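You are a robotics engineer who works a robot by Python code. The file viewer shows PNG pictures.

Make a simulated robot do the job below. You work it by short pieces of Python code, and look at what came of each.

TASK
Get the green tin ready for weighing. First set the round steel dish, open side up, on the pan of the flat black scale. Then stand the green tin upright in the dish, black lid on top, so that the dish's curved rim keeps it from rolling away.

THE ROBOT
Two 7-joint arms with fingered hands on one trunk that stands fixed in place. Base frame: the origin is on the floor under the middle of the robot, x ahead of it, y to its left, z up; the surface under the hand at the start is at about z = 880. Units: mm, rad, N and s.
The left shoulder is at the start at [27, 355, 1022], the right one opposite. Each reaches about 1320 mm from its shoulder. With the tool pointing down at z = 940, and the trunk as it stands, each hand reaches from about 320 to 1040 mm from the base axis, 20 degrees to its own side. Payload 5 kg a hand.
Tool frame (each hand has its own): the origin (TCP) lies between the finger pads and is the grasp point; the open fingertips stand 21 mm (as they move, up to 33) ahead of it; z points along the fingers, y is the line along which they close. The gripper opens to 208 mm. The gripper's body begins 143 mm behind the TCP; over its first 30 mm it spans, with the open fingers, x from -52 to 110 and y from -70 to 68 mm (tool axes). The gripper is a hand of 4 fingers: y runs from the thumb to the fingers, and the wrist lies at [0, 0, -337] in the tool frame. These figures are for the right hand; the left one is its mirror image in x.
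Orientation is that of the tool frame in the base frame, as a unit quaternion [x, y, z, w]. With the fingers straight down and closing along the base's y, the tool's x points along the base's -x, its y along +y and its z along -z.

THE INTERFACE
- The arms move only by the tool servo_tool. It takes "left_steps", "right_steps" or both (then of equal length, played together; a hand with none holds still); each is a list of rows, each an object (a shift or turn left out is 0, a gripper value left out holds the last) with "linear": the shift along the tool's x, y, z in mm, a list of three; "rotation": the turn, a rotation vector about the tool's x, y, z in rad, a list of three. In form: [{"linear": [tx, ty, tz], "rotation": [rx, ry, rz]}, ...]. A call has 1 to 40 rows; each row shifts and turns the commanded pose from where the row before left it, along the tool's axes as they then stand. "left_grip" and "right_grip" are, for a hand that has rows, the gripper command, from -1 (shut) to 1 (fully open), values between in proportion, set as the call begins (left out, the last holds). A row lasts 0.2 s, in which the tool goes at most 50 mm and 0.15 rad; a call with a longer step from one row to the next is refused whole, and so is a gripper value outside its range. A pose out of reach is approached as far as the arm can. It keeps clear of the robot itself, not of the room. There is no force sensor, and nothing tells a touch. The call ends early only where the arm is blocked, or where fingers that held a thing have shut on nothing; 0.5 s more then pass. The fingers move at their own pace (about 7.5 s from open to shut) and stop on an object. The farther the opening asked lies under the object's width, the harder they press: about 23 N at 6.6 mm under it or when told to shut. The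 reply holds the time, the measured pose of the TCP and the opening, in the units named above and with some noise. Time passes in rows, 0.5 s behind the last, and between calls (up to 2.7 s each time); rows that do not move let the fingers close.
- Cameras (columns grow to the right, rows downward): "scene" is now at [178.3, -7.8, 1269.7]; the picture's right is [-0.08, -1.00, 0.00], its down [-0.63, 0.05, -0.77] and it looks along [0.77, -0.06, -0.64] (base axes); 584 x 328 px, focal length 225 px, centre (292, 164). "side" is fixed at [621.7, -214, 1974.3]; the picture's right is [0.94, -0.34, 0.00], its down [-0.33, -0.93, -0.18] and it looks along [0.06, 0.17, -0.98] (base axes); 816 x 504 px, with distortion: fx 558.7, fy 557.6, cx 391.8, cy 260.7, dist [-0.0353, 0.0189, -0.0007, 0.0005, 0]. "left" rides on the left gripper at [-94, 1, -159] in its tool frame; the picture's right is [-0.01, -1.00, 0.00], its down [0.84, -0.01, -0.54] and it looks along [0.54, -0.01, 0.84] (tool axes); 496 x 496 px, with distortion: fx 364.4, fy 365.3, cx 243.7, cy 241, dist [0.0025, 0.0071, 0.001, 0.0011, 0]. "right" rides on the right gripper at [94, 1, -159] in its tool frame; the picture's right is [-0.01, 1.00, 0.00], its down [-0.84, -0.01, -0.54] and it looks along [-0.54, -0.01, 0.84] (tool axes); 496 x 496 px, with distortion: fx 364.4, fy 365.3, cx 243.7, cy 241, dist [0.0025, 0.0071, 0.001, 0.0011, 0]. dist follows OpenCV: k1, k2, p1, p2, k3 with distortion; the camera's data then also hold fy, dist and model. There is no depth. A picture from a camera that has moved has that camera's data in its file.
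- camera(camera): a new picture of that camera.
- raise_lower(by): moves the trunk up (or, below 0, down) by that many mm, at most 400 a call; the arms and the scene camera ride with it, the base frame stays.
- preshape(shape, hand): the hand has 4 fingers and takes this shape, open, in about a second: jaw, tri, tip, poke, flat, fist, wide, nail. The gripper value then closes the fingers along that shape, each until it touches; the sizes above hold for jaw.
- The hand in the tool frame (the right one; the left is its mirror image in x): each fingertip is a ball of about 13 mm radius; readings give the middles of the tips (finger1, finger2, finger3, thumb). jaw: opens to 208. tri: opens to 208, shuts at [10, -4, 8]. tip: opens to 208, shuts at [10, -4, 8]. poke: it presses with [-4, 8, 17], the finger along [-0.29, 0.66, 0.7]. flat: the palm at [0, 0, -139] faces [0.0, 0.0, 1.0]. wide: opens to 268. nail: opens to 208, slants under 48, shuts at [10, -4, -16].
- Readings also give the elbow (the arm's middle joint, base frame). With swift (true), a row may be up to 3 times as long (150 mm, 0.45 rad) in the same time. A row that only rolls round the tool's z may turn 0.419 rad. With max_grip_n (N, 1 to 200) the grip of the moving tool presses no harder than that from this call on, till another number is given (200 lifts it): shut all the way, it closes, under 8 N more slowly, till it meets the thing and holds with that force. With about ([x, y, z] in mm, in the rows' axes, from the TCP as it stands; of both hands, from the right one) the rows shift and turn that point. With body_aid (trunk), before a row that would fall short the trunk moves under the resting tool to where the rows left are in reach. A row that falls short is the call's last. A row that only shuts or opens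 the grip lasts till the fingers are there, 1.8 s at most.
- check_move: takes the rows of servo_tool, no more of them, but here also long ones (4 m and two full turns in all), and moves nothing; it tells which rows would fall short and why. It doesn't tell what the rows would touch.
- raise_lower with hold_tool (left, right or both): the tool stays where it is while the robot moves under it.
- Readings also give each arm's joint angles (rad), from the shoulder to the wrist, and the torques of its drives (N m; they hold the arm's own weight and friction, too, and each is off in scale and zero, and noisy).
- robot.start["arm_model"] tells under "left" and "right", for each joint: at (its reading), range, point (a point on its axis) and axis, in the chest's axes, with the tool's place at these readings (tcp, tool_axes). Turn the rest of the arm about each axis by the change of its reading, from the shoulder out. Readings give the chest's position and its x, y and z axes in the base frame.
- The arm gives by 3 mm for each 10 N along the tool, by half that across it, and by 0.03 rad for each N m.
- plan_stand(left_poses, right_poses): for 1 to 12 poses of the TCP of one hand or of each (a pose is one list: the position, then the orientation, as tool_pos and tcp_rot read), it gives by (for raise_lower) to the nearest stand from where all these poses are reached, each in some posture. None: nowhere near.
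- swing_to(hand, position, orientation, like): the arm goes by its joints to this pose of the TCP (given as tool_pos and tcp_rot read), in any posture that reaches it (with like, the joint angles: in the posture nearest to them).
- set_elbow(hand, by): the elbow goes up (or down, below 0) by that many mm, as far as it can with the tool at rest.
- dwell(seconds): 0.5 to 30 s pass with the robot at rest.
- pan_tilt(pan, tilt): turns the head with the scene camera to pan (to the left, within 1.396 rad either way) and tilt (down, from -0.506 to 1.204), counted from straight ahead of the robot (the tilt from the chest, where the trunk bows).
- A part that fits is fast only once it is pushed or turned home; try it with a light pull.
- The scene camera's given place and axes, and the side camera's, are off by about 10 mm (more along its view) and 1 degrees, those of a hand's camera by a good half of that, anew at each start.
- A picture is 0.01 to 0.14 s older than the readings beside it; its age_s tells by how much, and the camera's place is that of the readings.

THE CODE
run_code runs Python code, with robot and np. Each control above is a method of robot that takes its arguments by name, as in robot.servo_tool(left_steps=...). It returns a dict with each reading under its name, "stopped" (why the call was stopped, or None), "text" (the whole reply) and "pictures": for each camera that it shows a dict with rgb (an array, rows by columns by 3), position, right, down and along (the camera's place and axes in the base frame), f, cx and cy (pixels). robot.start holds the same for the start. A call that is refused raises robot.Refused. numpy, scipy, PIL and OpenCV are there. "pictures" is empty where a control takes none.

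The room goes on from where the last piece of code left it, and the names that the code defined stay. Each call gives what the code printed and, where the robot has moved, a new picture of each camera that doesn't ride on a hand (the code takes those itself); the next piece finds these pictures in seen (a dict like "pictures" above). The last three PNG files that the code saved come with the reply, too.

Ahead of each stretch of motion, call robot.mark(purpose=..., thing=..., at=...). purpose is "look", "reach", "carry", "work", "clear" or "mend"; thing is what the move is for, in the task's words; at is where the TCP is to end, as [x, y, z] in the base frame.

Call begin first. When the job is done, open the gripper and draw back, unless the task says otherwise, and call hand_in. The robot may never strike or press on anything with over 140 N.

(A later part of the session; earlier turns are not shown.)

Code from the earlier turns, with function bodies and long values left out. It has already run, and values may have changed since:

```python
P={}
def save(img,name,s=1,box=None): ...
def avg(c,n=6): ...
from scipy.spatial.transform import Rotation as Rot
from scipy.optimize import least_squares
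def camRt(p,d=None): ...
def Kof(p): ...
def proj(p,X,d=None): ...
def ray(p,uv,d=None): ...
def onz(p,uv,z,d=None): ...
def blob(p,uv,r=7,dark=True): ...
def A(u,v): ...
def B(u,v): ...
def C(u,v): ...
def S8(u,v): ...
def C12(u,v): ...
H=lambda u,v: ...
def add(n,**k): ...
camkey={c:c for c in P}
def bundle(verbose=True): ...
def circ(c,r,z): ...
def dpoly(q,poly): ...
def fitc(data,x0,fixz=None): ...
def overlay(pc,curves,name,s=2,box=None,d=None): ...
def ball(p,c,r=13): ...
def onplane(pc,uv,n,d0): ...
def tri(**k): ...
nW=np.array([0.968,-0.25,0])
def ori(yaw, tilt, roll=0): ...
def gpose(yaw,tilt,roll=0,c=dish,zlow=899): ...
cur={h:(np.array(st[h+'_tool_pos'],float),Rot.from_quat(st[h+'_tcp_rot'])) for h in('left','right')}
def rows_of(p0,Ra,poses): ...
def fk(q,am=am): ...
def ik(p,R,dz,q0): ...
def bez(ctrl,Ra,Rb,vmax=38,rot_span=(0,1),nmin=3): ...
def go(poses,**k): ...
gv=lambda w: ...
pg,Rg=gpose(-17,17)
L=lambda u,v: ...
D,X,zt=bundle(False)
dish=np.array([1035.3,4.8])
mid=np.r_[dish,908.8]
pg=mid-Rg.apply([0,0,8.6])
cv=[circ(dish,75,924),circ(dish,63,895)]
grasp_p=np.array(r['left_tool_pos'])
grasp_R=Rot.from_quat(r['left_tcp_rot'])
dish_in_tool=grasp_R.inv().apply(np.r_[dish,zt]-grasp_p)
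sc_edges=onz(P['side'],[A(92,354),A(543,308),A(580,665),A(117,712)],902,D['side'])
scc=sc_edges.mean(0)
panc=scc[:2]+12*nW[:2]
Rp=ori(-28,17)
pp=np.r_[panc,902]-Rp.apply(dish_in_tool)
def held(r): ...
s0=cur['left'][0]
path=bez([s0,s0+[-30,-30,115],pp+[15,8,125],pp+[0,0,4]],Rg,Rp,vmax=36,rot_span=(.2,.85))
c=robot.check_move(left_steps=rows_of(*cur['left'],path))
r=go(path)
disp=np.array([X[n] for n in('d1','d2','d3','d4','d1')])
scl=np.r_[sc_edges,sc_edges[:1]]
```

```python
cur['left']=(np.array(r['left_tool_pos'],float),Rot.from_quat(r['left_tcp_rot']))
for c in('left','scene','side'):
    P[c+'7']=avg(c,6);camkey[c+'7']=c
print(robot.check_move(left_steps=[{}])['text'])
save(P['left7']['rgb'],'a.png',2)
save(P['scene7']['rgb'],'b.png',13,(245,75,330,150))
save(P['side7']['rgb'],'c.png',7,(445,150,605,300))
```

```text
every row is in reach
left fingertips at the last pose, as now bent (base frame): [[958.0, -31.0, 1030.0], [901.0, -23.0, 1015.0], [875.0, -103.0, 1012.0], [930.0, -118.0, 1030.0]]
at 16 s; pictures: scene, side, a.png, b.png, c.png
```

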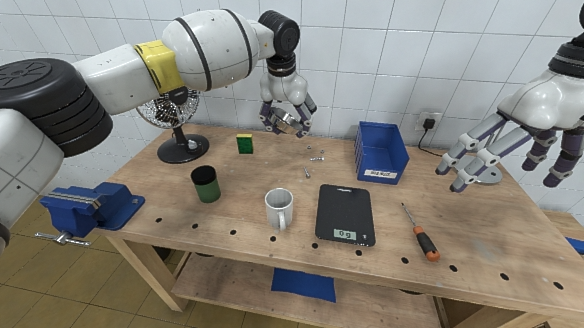

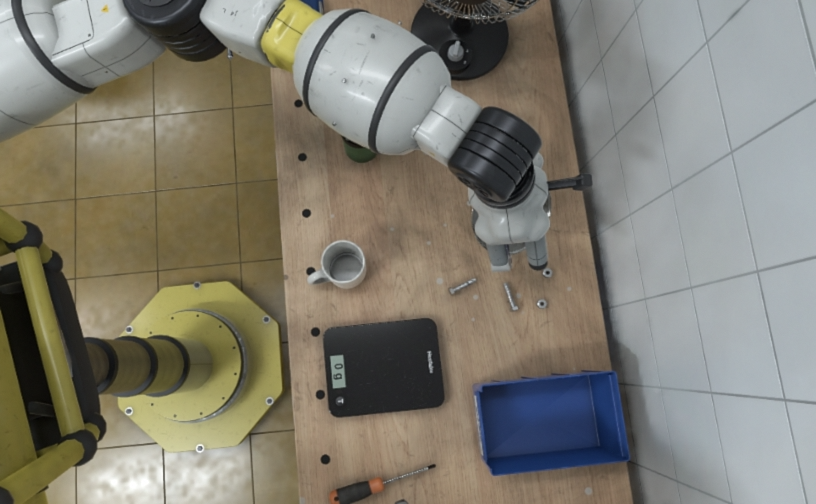

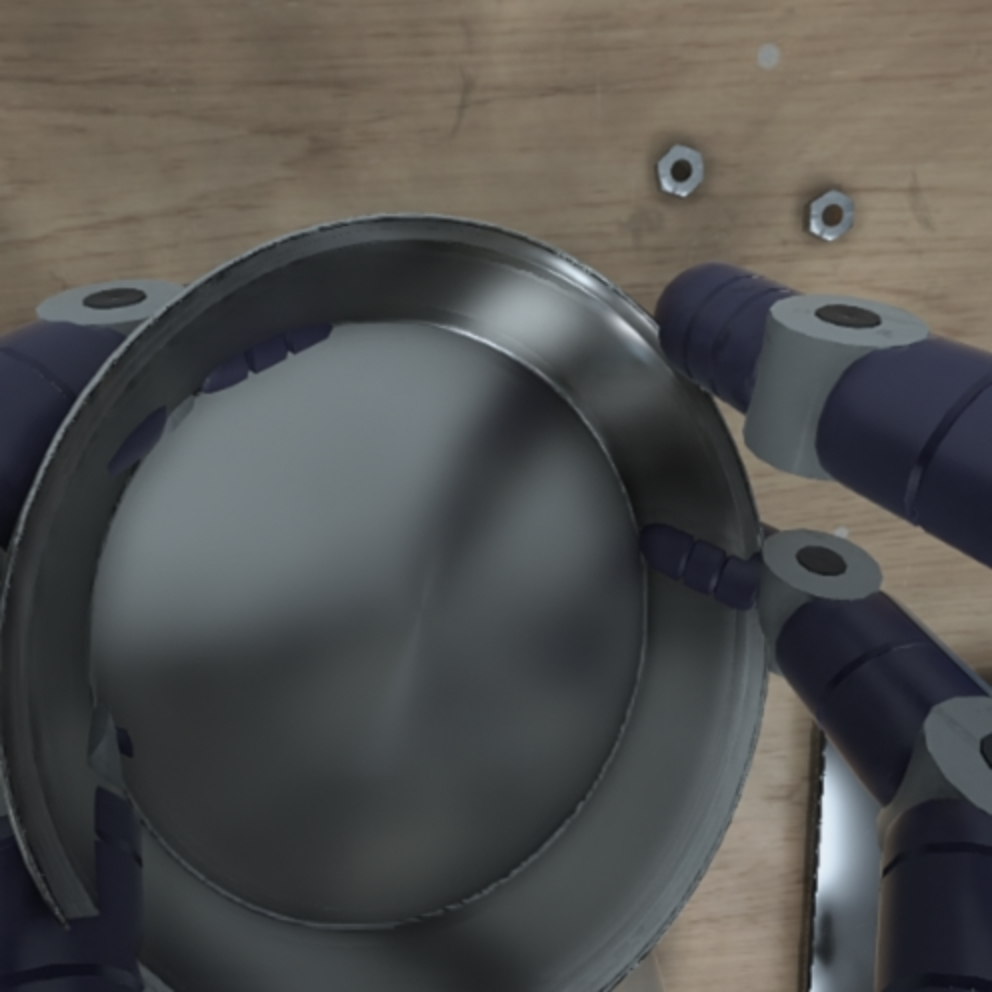

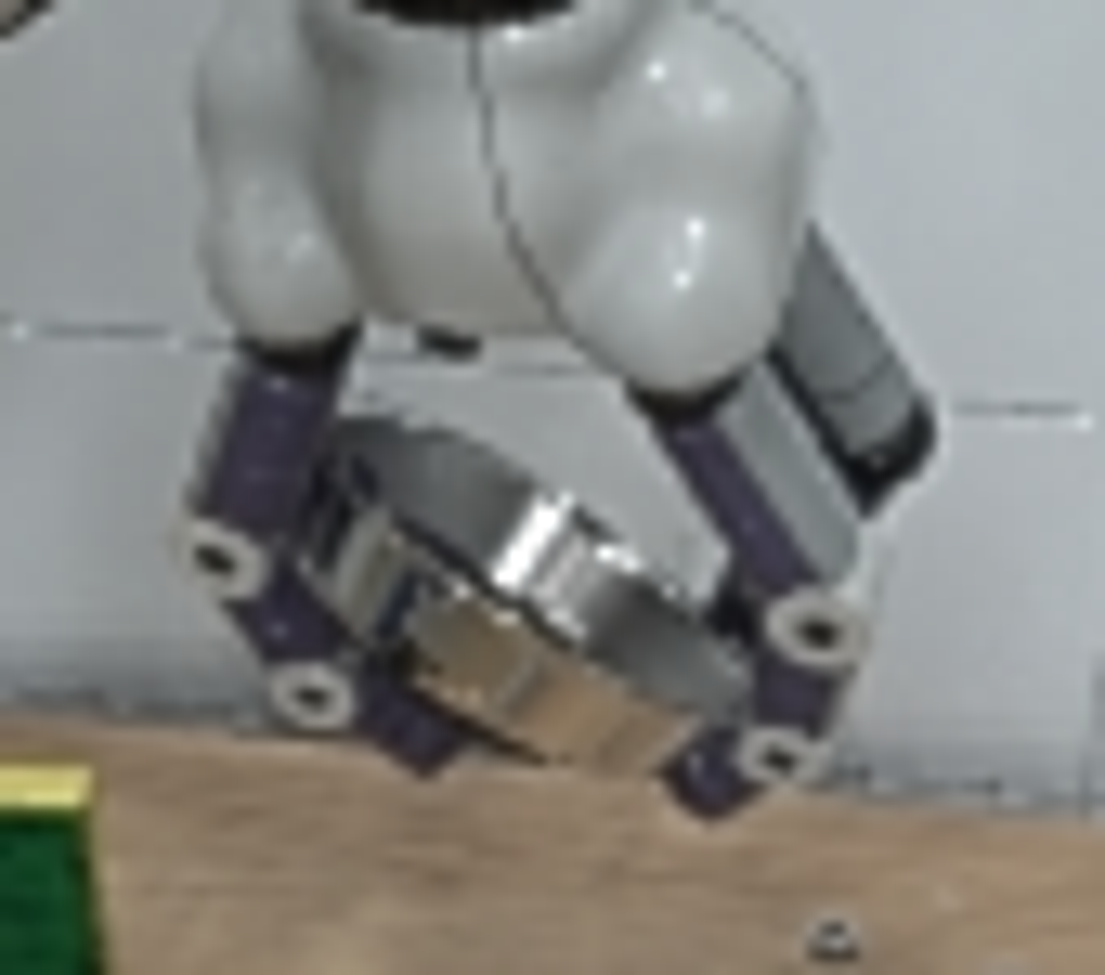

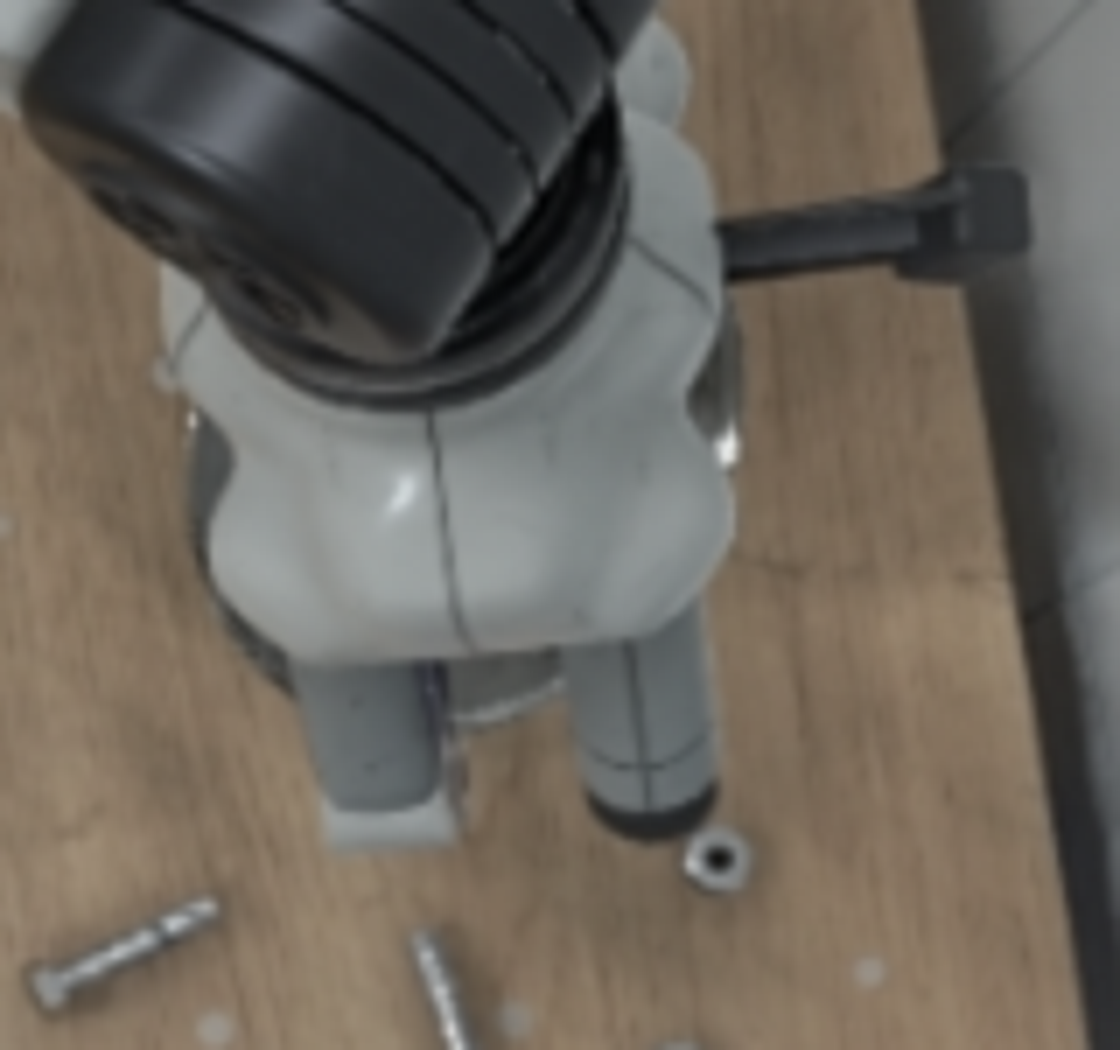

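```python
S13=lambda u,v: np.array([245+u/13,75+v/13]);S7=lambda u,v: np.array([445+u/7,150+v/7])
def dcirc(x,r,h):
    return Rot.from_rotvec([x[3],x[4],0]).apply(circ([0,0],r,h))+x[:3]
def fitdish(rimp,flp,x0):
    def res(x):
        o=[]
        for dat,(rr,h) in((rimp,(75,40.3)),(flp,(63,11.3))):
            for pc,pts in dat.items():
                pl=proj(P[pc],dcirc(x,rr,h),D[camkey[pc]]);w=.5 if camkey[pc]=='left' else 1
                o+=[w*dpoly(np.array(q),pl) for q in pts]
        return o
    s=least_squares(res,x0,x_scale=[1,1,1,.01,.01]);return s.x,np.round(s.fun,1)
rimp={'left7':[H(*q) for q in [(400,213),(250,252),(130,335),(40,470),(2,600),(20,840),(560,251),(680,358),(750,500),(770,660),(735,820),(640,965)]],
 'side7':[S7(*q) for q in [(188,490),(240,645),(490,720),(742,370)]],'scene7':[S13(*q) for q in [(400,420),(560,495),(680,600),(500,603)]]}
flp={'left7':[H(*q) for q in [(390,320),(500,345),(610,450),(645,620),(600,775),(480,897),(360,927),(220,895),(92,630),(115,505)]]}
xd,e=fitdish(rimp,flp,[900,-45,1020,.4,0]);print(xd.round(3),e)
pt,Rt=cur['left']
nrm=Rot.from_rotvec([xd[3],xd[4],0]).apply([0,0,1]);print('normal',nrm,'in tool',Rt.inv().apply(nrm),'foot centre in tool',Rt.inv().apply(xd[:3]-pt))
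cv=[dcirc(xd,75,40.3),dcirc(xd,63,11.3),dcirc(xd,40,0)]
overlay('left7',cv,'a.png',2);overlay('scene7',cv,'b.png',13,(245,75,330,150))
print([c[:,2].min().round(1) for c in cv])
```

```text
[ 890.443  -31.165 1042.541    0.604    0.153] [0.1 0.7 0.3 0.1 0.5 0.2 0.3 1.2 0.9 0.3 0.8 0.  0.2 0.2 0.8 0.2 0.8 0.4 0.1 0.4 0.5 1.3 1.6 0.1 0.2 0.2 0.6 0.8 0.1 1.3]
normal [ 0.14373354 -0.56585986  0.8118764 ] in tool [-0.54429671 -0.49416446 -0.6778957 ] foot centre in tool [ 27.98935611  23.59502923 -24.89248477]
[np.float64(1031.5), np.float64(1014.9), np.float64(1019.2)]
at 16 s; pictures: a.png, b.png
```

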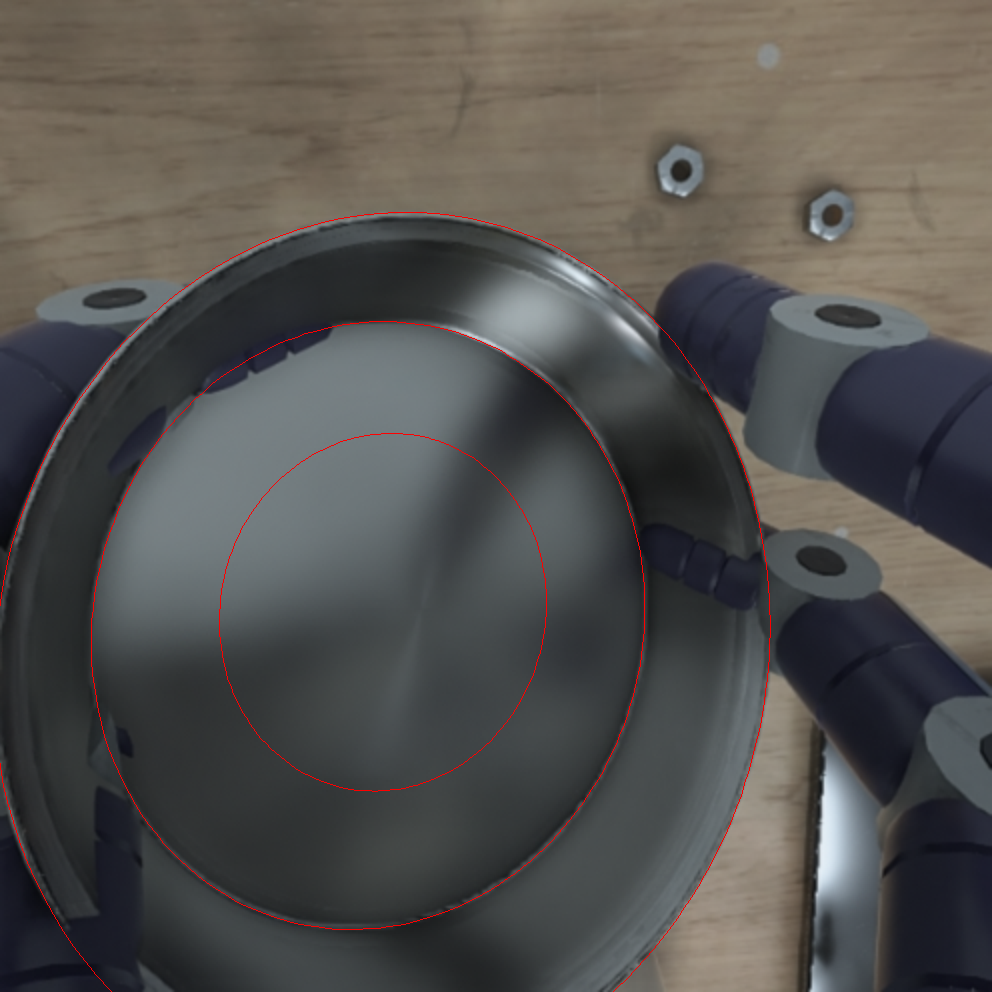

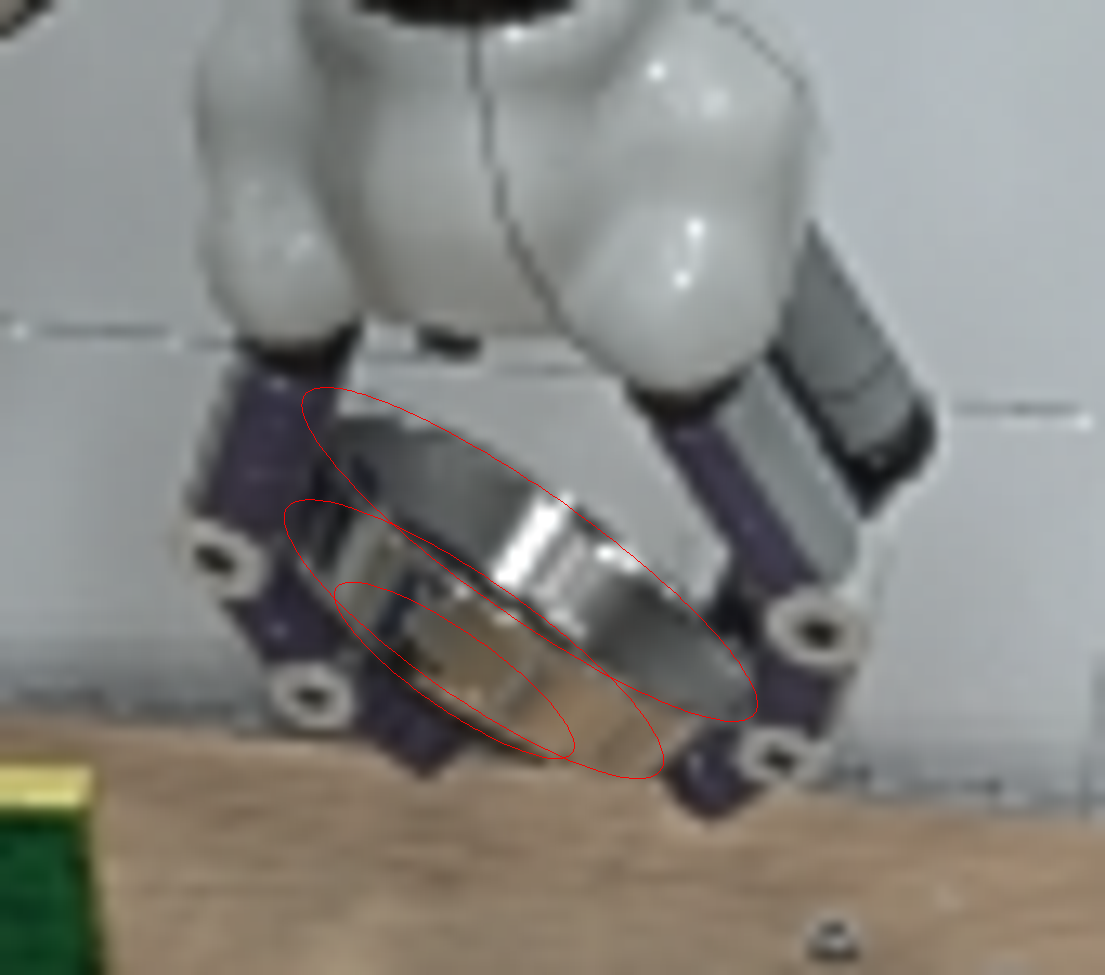

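```python
Rp=ori(-20,0);pp=np.r_[panc,0]-Rp.apply([16,12,0]);pp[2]=932
s0=cur['left'][0]
path=bez([s0,[800,-90,965],pp+[25,25,65],pp],cur['left'][1],Rp,vmax=24,rot_span=(0,.5))
print(len(path),[p.round().tolist() for p,R in path[::2]])
c=robot.check_move(left_steps=rows_of(*cur['left'],path));assert 'every row' in c['text'],c['text']
robot.mark(purpose='mend',thing='round steel dish',at=[float(v) for v in pp])
r=go(path)
if r['stopped']: cur['left']=(np.array(r['left_tool_pos'],float),Rot.from_quat(r['left_tcp_rot']))
def snap(tag,n=4):
    for c in('left','scene','side'):
        P[c+tag]=avg(c,n);camkey[c+tag]=c
snap('8')
overlay('left8',[disp,scl],'a.png',2)
save(P['scene8']['rgb'],'b.png',8,(280,140,410,260))
```

```text
23 [[914.0, -65.0, 1026.0], [901.0, -68.0, 1020.0], [877.0, -76.0, 1010.0], [845.0, -89.0, 1000.0], [808.0, -108.0, 992.0], [768.0, -131.0, 985.0], [730.0, -156.0, 980.0], [694.0, -182.0, 973.0], [663.0, -206.0, 965.0], [641.0, -224.0, 952.0], [629.0, -235.0, 938.0], [626.0, -238.0, 932.0]]
stopped None t 20.6 pos [624.8, -239.5, 930.3] err [-1.1 -1.7 -1.7] [-0.001  0.004  0.001] w 71.6
 tips [[-28.9, 45.3, 5.8], [28.6, 33.7, 3.5], [28.7, -49.2, 7.3], [-30.4, -46.7, 6.6]] 
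 base [[667.4, -206.8, 924.3], [609.4, -198.1, 926.8], [581.0, -276.0, 923.2], [637.4, -293.8, 923.7]] 
 q [1.686, -0.199, -1.578, 1.197, -1.45, 1.585, -0.524] tau [58.51, 3.15, 25.69, -1.53, 0.56, 0.02, -0.04] chest [-0.0, -0.4, 1202.9]
at 21 s; pictures: scene, side, a.png, b.png
```

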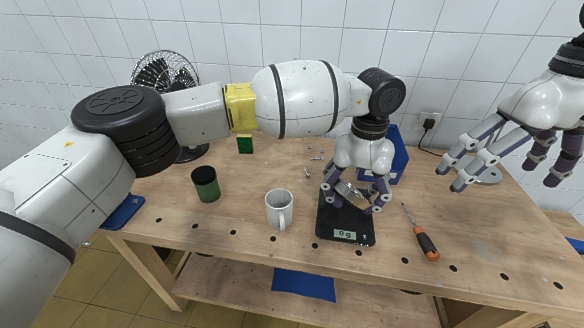

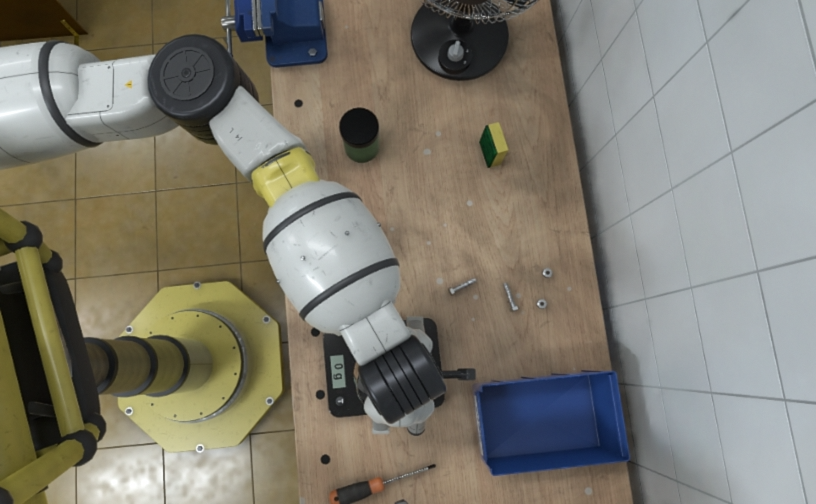

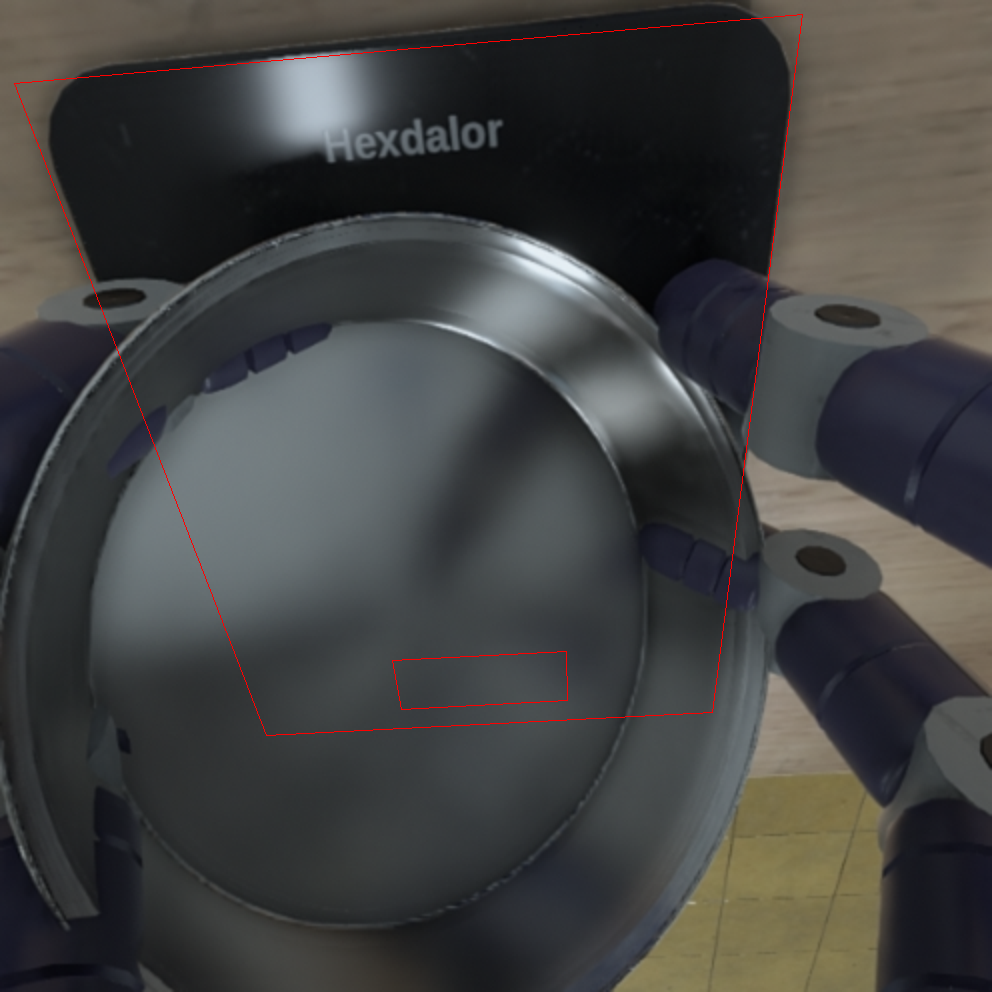

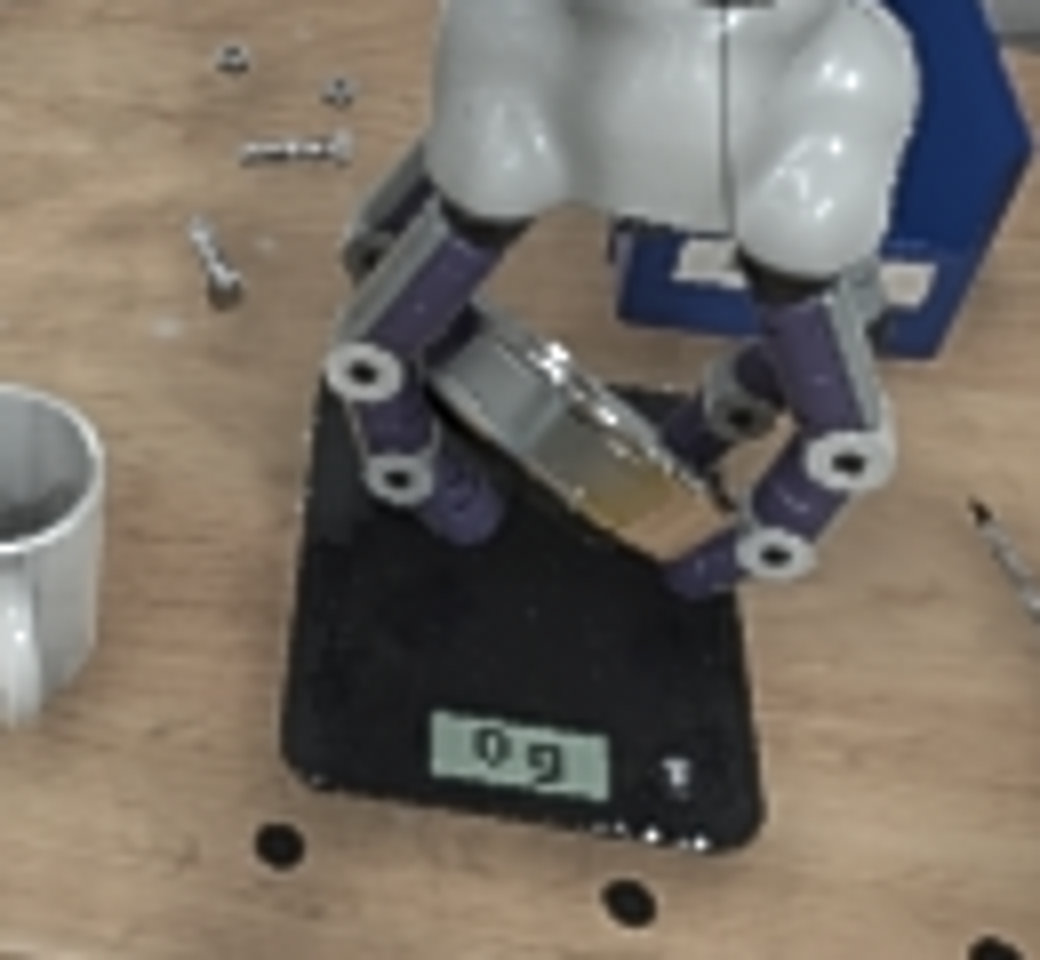

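```python
p1=cur['left'][0]+[0,0,-5]
robot.mark(purpose='mend',thing='round steel dish',at=[float(v) for v in p1])
r=go([(p1+[0,0,2],Rp),(p1,Rp)]+[(p1,Rp)]*3,left_grip=gv(104))
if r['stopped']: cur['left']=(np.array(r['left_tool_pos'],float),Rot.from_quat(r['left_tcp_rot']))
snap('9')
overlay('left9',[disp,scl],'a.png',2)
save(P['scene9']['rgb'],'b.png',8,(280,140,410,260))
```

```text
stopped None t 22.8 pos [626.8, -238.6, 927.7] err [ 0.9 -0.8  0.7] [-0.003  0.005  0.001] w 104.6
 tips [[-29.7, 62.8, 8.4], [28.6, 64.7, 7.6], [29.2, -66.5, 8.0], [-30.1, -65.9, 8.4]] 
 base [[676.1, -189.7, 918.9], [621.9, -168.1, 919.9], [576.7, -291.2, 920.1], [632.6, -310.8, 919.5]] 
 q [1.682, -0.195, -1.58, 1.199, -1.452, 1.581, -0.525] tau [59.62, 2.75, 27.83, -2.61, 0.53, -0.01, 0.07] chest [-0.0, -0.3, 1202.9]
at 23 s; pictures: scene, side, a.png, b.png
```

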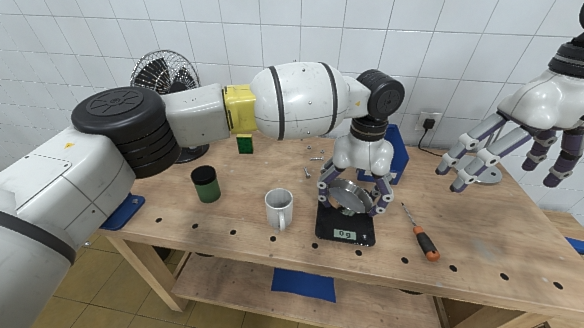

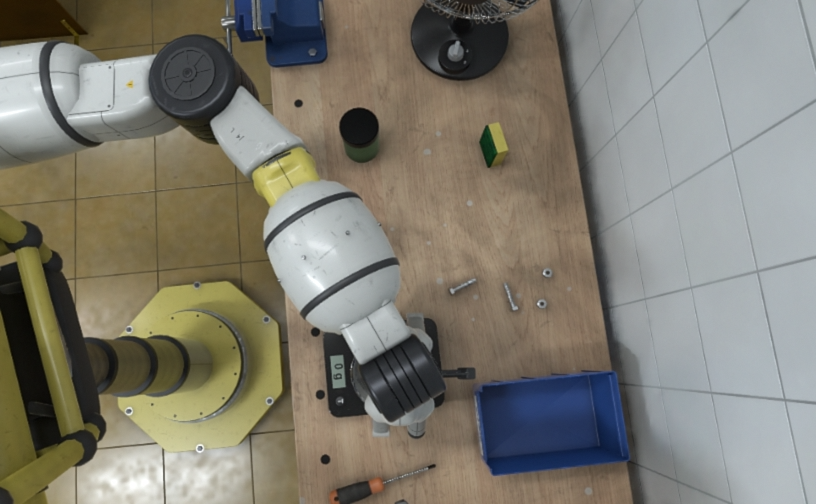

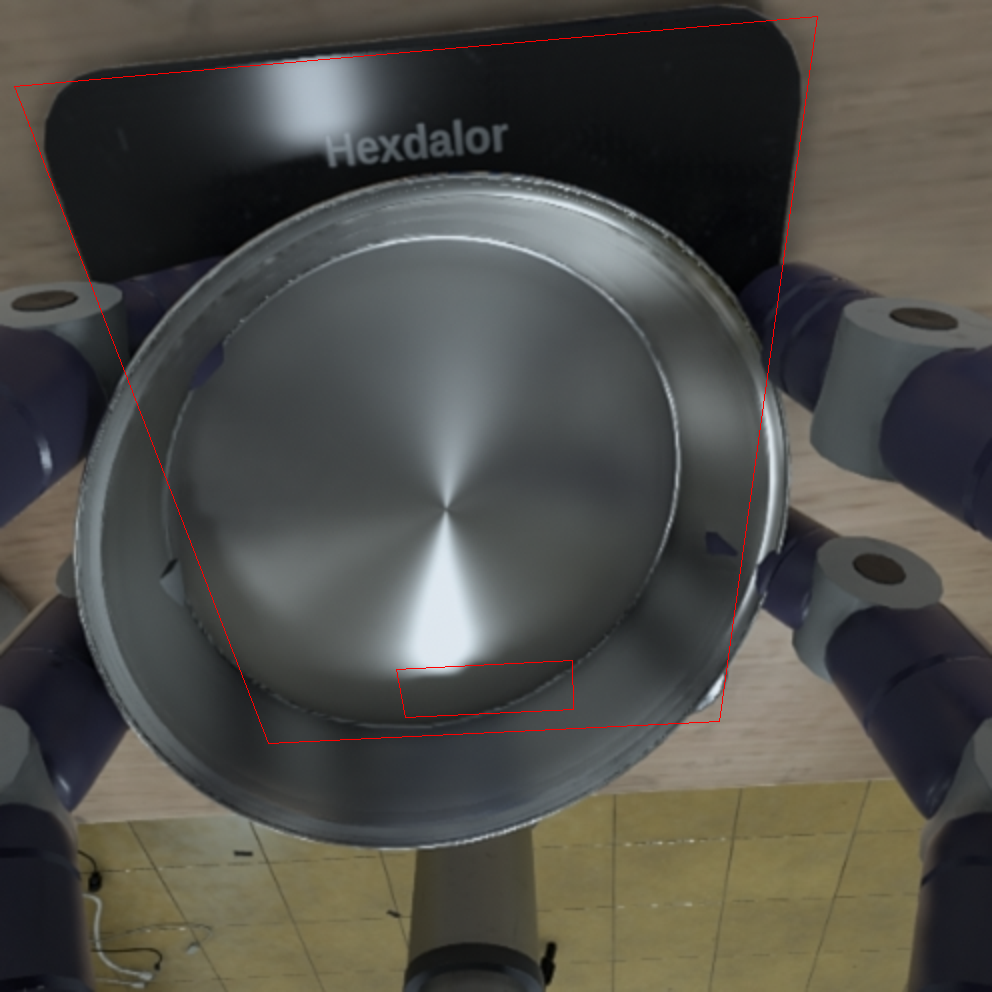

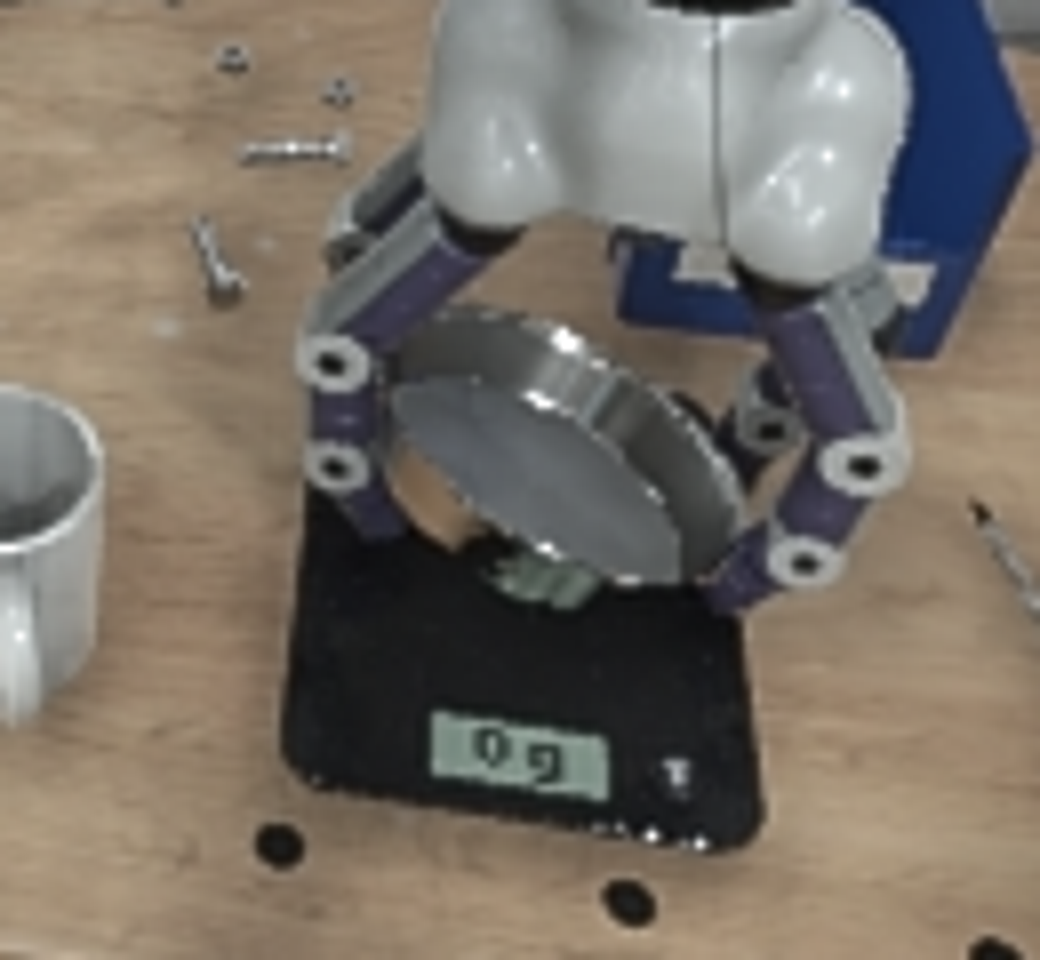

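```python
p1=cur['left'][0]+[0,0,-1.5]
robot.mark(purpose='mend',thing='round steel dish',at=[float(v) for v in p1])
r=go([(p1,Rp)]*10,left_grip=gv(176))
if r['stopped']: cur['left']=(np.array(r['left_tool_pos'],float),Rot.from_quat(r['left_tcp_rot']))
snap('10')
overlay('left10',[disp,scl],'a.png',2)
save(P['scene10']['rgb'],'b.png',8,(280,140,410,260))
```

```text
stopped None t 25.7 pos [626.2, -238.7, 926.6] err [ 0.3 -0.9  1.1] [-0.001  0.008 -0.003] w 177.3
 tips [[-28.9, 101.2, 8.9], [29.0, 100.7, 8.7], [29.2, -100.2, 8.8], [-30.2, -101.1, 9.2]] 
 base [[688.1, -153.7, 917.1], [633.6, -134.2, 917.8], [564.2, -322.7, 918.4], [619.7, -344.0, 917.5]] 
 q [1.681, -0.197, -1.581, 1.197, -1.452, 1.581, -0.525] tau [56.6, 2.11, 25.74, 0.02, 0.51, 0.18, -0.15] chest [-0.1, -0.3, 1202.9]
at 26 s; pictures: scene, side, a.png, b.png
```

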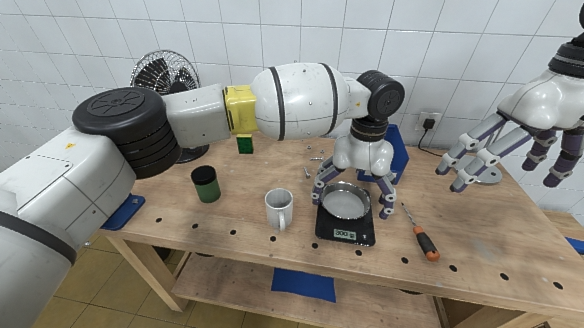

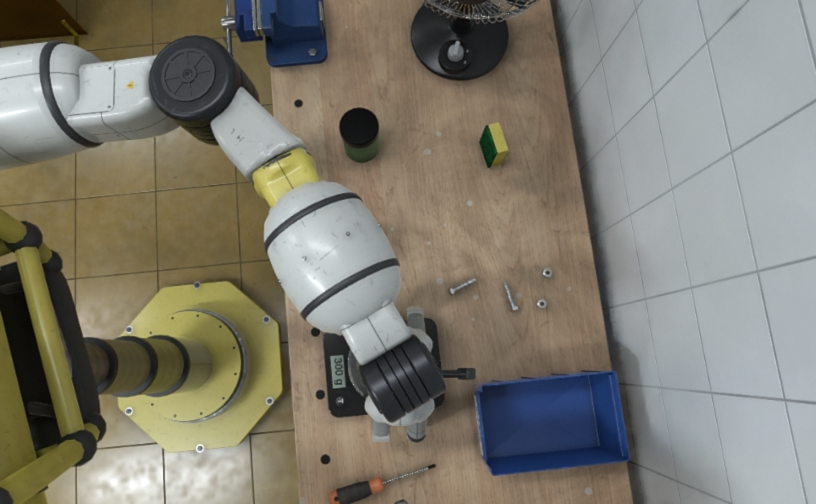

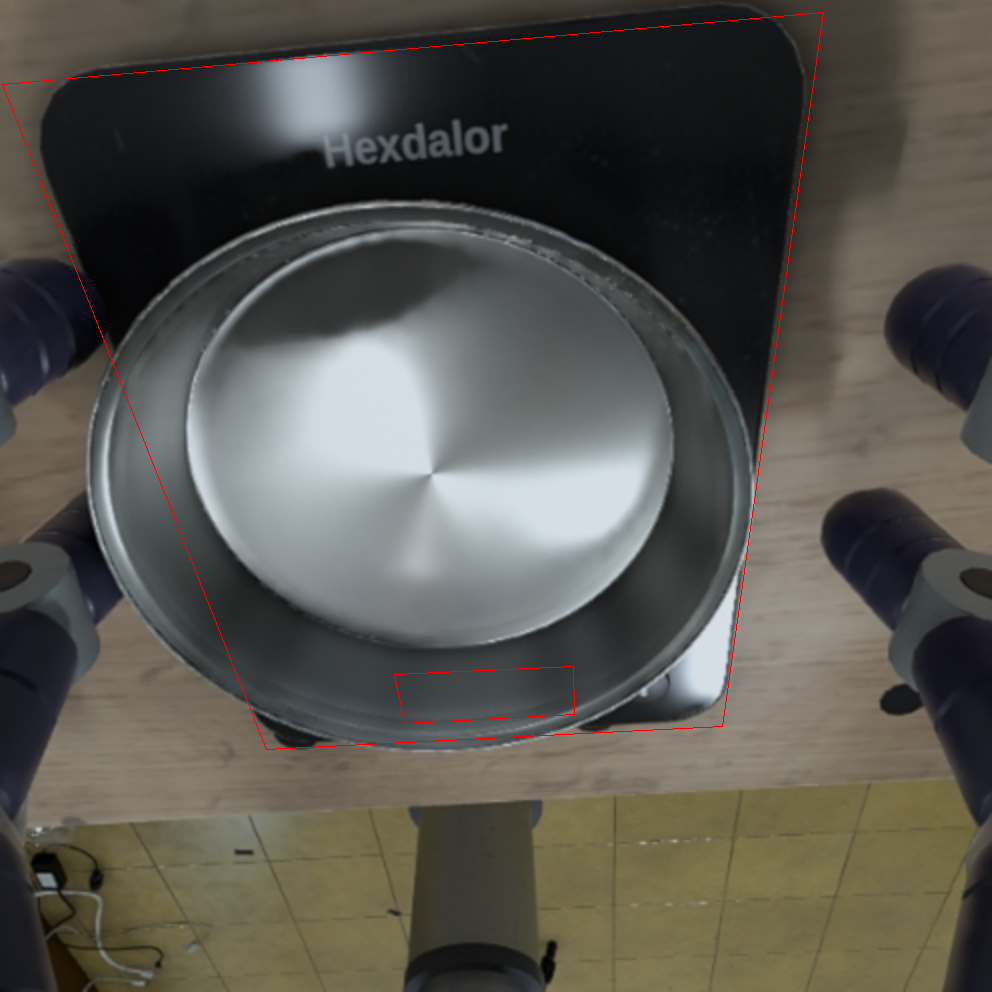

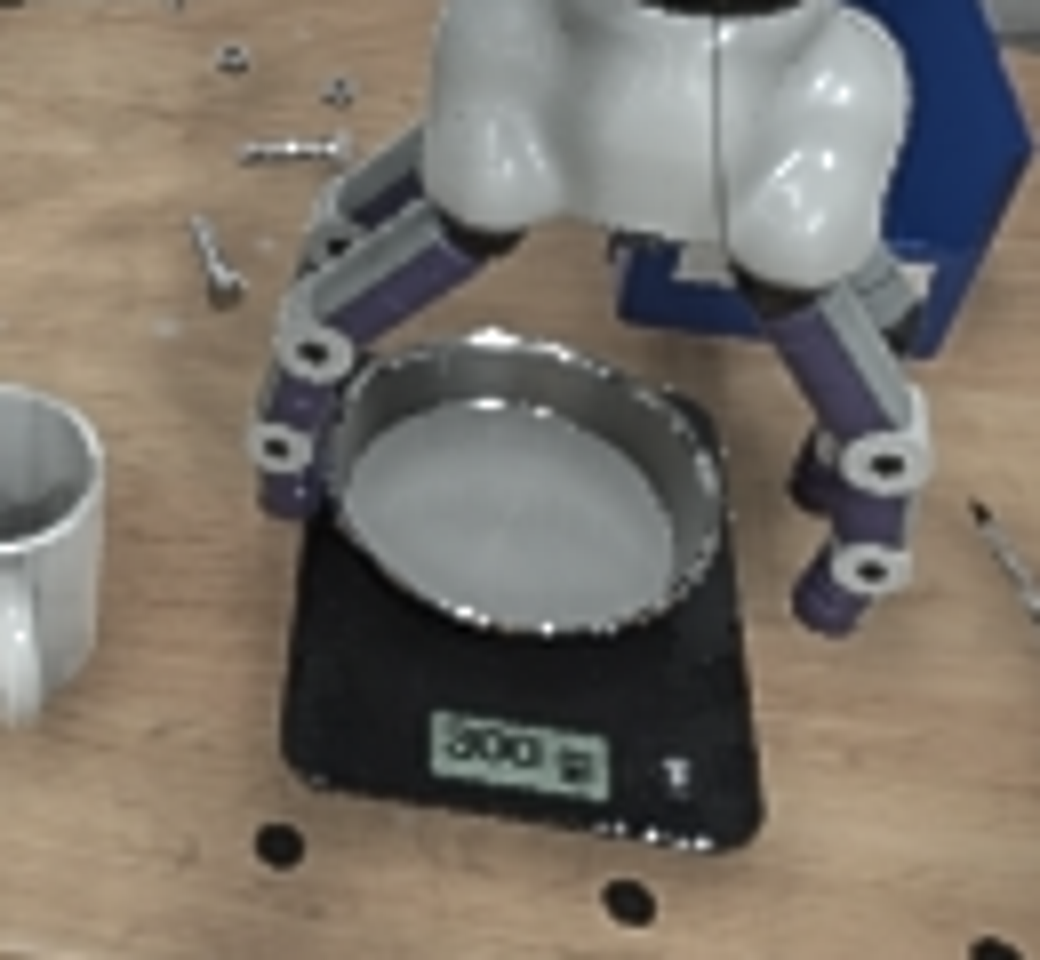

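```python
Z=lambda u,v: np.array([280+u/8,140+v/8])
rimp={'left10':[H(*q) for q in [(400,200),(87,470),(754,490),(440,750),(200,258),(620,268),(160,645),(690,650)]],'scene10':[Z(*q) for q in [(490,335),(725,490),(550,636),(400,580)]]}
flp={'left10':[H(*q) for q in [(188,420),(672,440),(440,646),(420,229)]],'scene10':[Z(*q) for q in [(490,404),(672,540),(350,490)]]}
xd,e=fitdish(rimp,flp,[615,-220,902,0,0]);print(xd.round(3),e, 'off pan centre',xd[:2]-scc[:2])
print('in tool',Rp.inv().apply(xd[:3]-np.array(r['left_tool_pos'])))
print(onz(P['left10'],H(431,474),913,D['left']))
tinc=np.array([716.9,219.4])
overlay('side10',[circ(tinc,37,987),circ(tinc,35.5,zt)],'a.png',9,(320,90,400,180))
```

```text
[ 617.274 -215.56   901.077   -0.005    0.006] [0.4 0.7 0.2 0.3 0.3 0.6 1.  0.1 0.1 1.  0.7 0.3 0.1 0.  0.1 0.2 0.1 0.3 0.6] off pan centre [13.93871331  2.52534336]
in tool [16.30202764 18.69204343 25.52308921]
[[ 618.03813147 -215.76927883  913.        ]]
at 26 s; pictures: a.png
```

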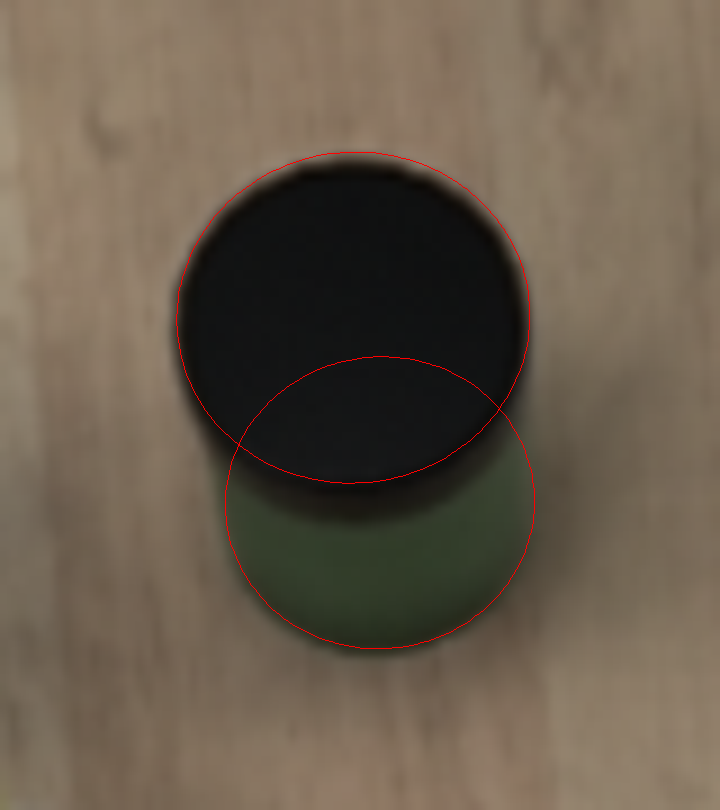

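```python
dishc=np.array([617.5,-215.7])
s0=cur['left'][0];up=np.r_[dishc,0]+Rp.apply([-12,0,0]);up[2]=995
robot.mark(purpose='clear',thing='round steel dish',at=[float(v) for v in up])
r=go(bez([s0,[up[0],up[1],s0[2]+2],[up[0],up[1],s0[2]+6],up],Rp,Rp,vmax=24))
assert r['stopped'] is None
pt=np.r_[tinc,953.];pre=pt+[0,0,68]
path=bez([up,up+[5,15,85],pre+[-5,-25,85],pre],Rp,Rp,vmax=44)
for p,R in path: print(p.round(),end=' ')
c=robot.check_move(left_steps=rows_of(*cur['left'],path));assert 'every row' in c['text'],c['text']
robot.mark(purpose='reach',thing='green tin',at=[float(v) for v in pt])
r=go(path,left_grip=gv(92))
snap('11')
overlay('left11',[circ(tinc,37,987),circ(tinc,35.5,zt)],'a.png',2)
overlay('scene11',[circ(dishc,75,942),circ(tinc,37,987),circ(tinc,35.5,zt)],'b.png',5,(140,90,410,260))
overlay('side11',[circ(dishc,75,942),circ(dishc,63,913),scl],'c.png',6,(305,300,465,435))
```

```text
stopped None t 27.1 pos [628.8, -220.4, 996.7] err [ 0.  -0.6  1.7] [ 0.001  0.004 -0.003] w 177.3
 tips [[-28.9, 101.2, 8.9], [29.0, 100.7, 8.7], [29.2, -100.2, 8.8], [-30.2, -101.1, 9.2]] 
 base [[690.8, -135.3, 987.6], [636.2, -115.9, 988.0], [566.8, -304.4, 988.1], [622.3, -325.7, 987.5]] 
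 q [1.752, -0.169, -1.527, 1.204, -1.405, 1.648, -0.536] tau [56.05, 5.15, 24.67, -1.03, 0.39, 0.17, -0.35] chest [-0.1, -0.3, 1202.9]
[ 629. -219. 1000.] [ 631. -212. 1011.] [ 634. -196. 1025.] [ 639. -171. 1038.] [ 646. -141. 1049.] [ 653. -105. 1058.] [ 661.  -66. 1065.] [ 669.  -25. 1070.] [ 677.   17. 1073.] [ 685.   59. 1073.] [ 693.   98. 1071.] [ 700.  135. 1066.] [ 707.  167. 1059.] [ 712.  192. 1049.] [ 715.  210. 1037.] [ 717.  218. 1026.] [ 717.  219. 1021.] stopped None t 30.9 pos [715.6, 220.5, 1022.4] err [-1.3  1.1  1.4] [-0.001  0.004 -0.003] w 92.0
 tips [[-29.2, 57.6, 8.2], [28.4, 58.6, 7.4], [29.2, -57.6, 8.5], [-30.3, -59.4, 8.2]] 
 base [[762.8, 264.5, 1013.9], [709.1, 285.3, 1014.9], [668.3, 176.5, 1014.2], [723.5, 154.3, 1014.2]] 
 q [1.74, 0.585, -1.497, 1.627, -1.415, 1.73, -0.862] tau [60.02, -1.92, 27.81, -4.11, 0.39, 0.14, -0.28] chest [-0.2, -0.2, 1203.3]
at 31 s; pictures: scene, side, a.png, b.png, c.png
```

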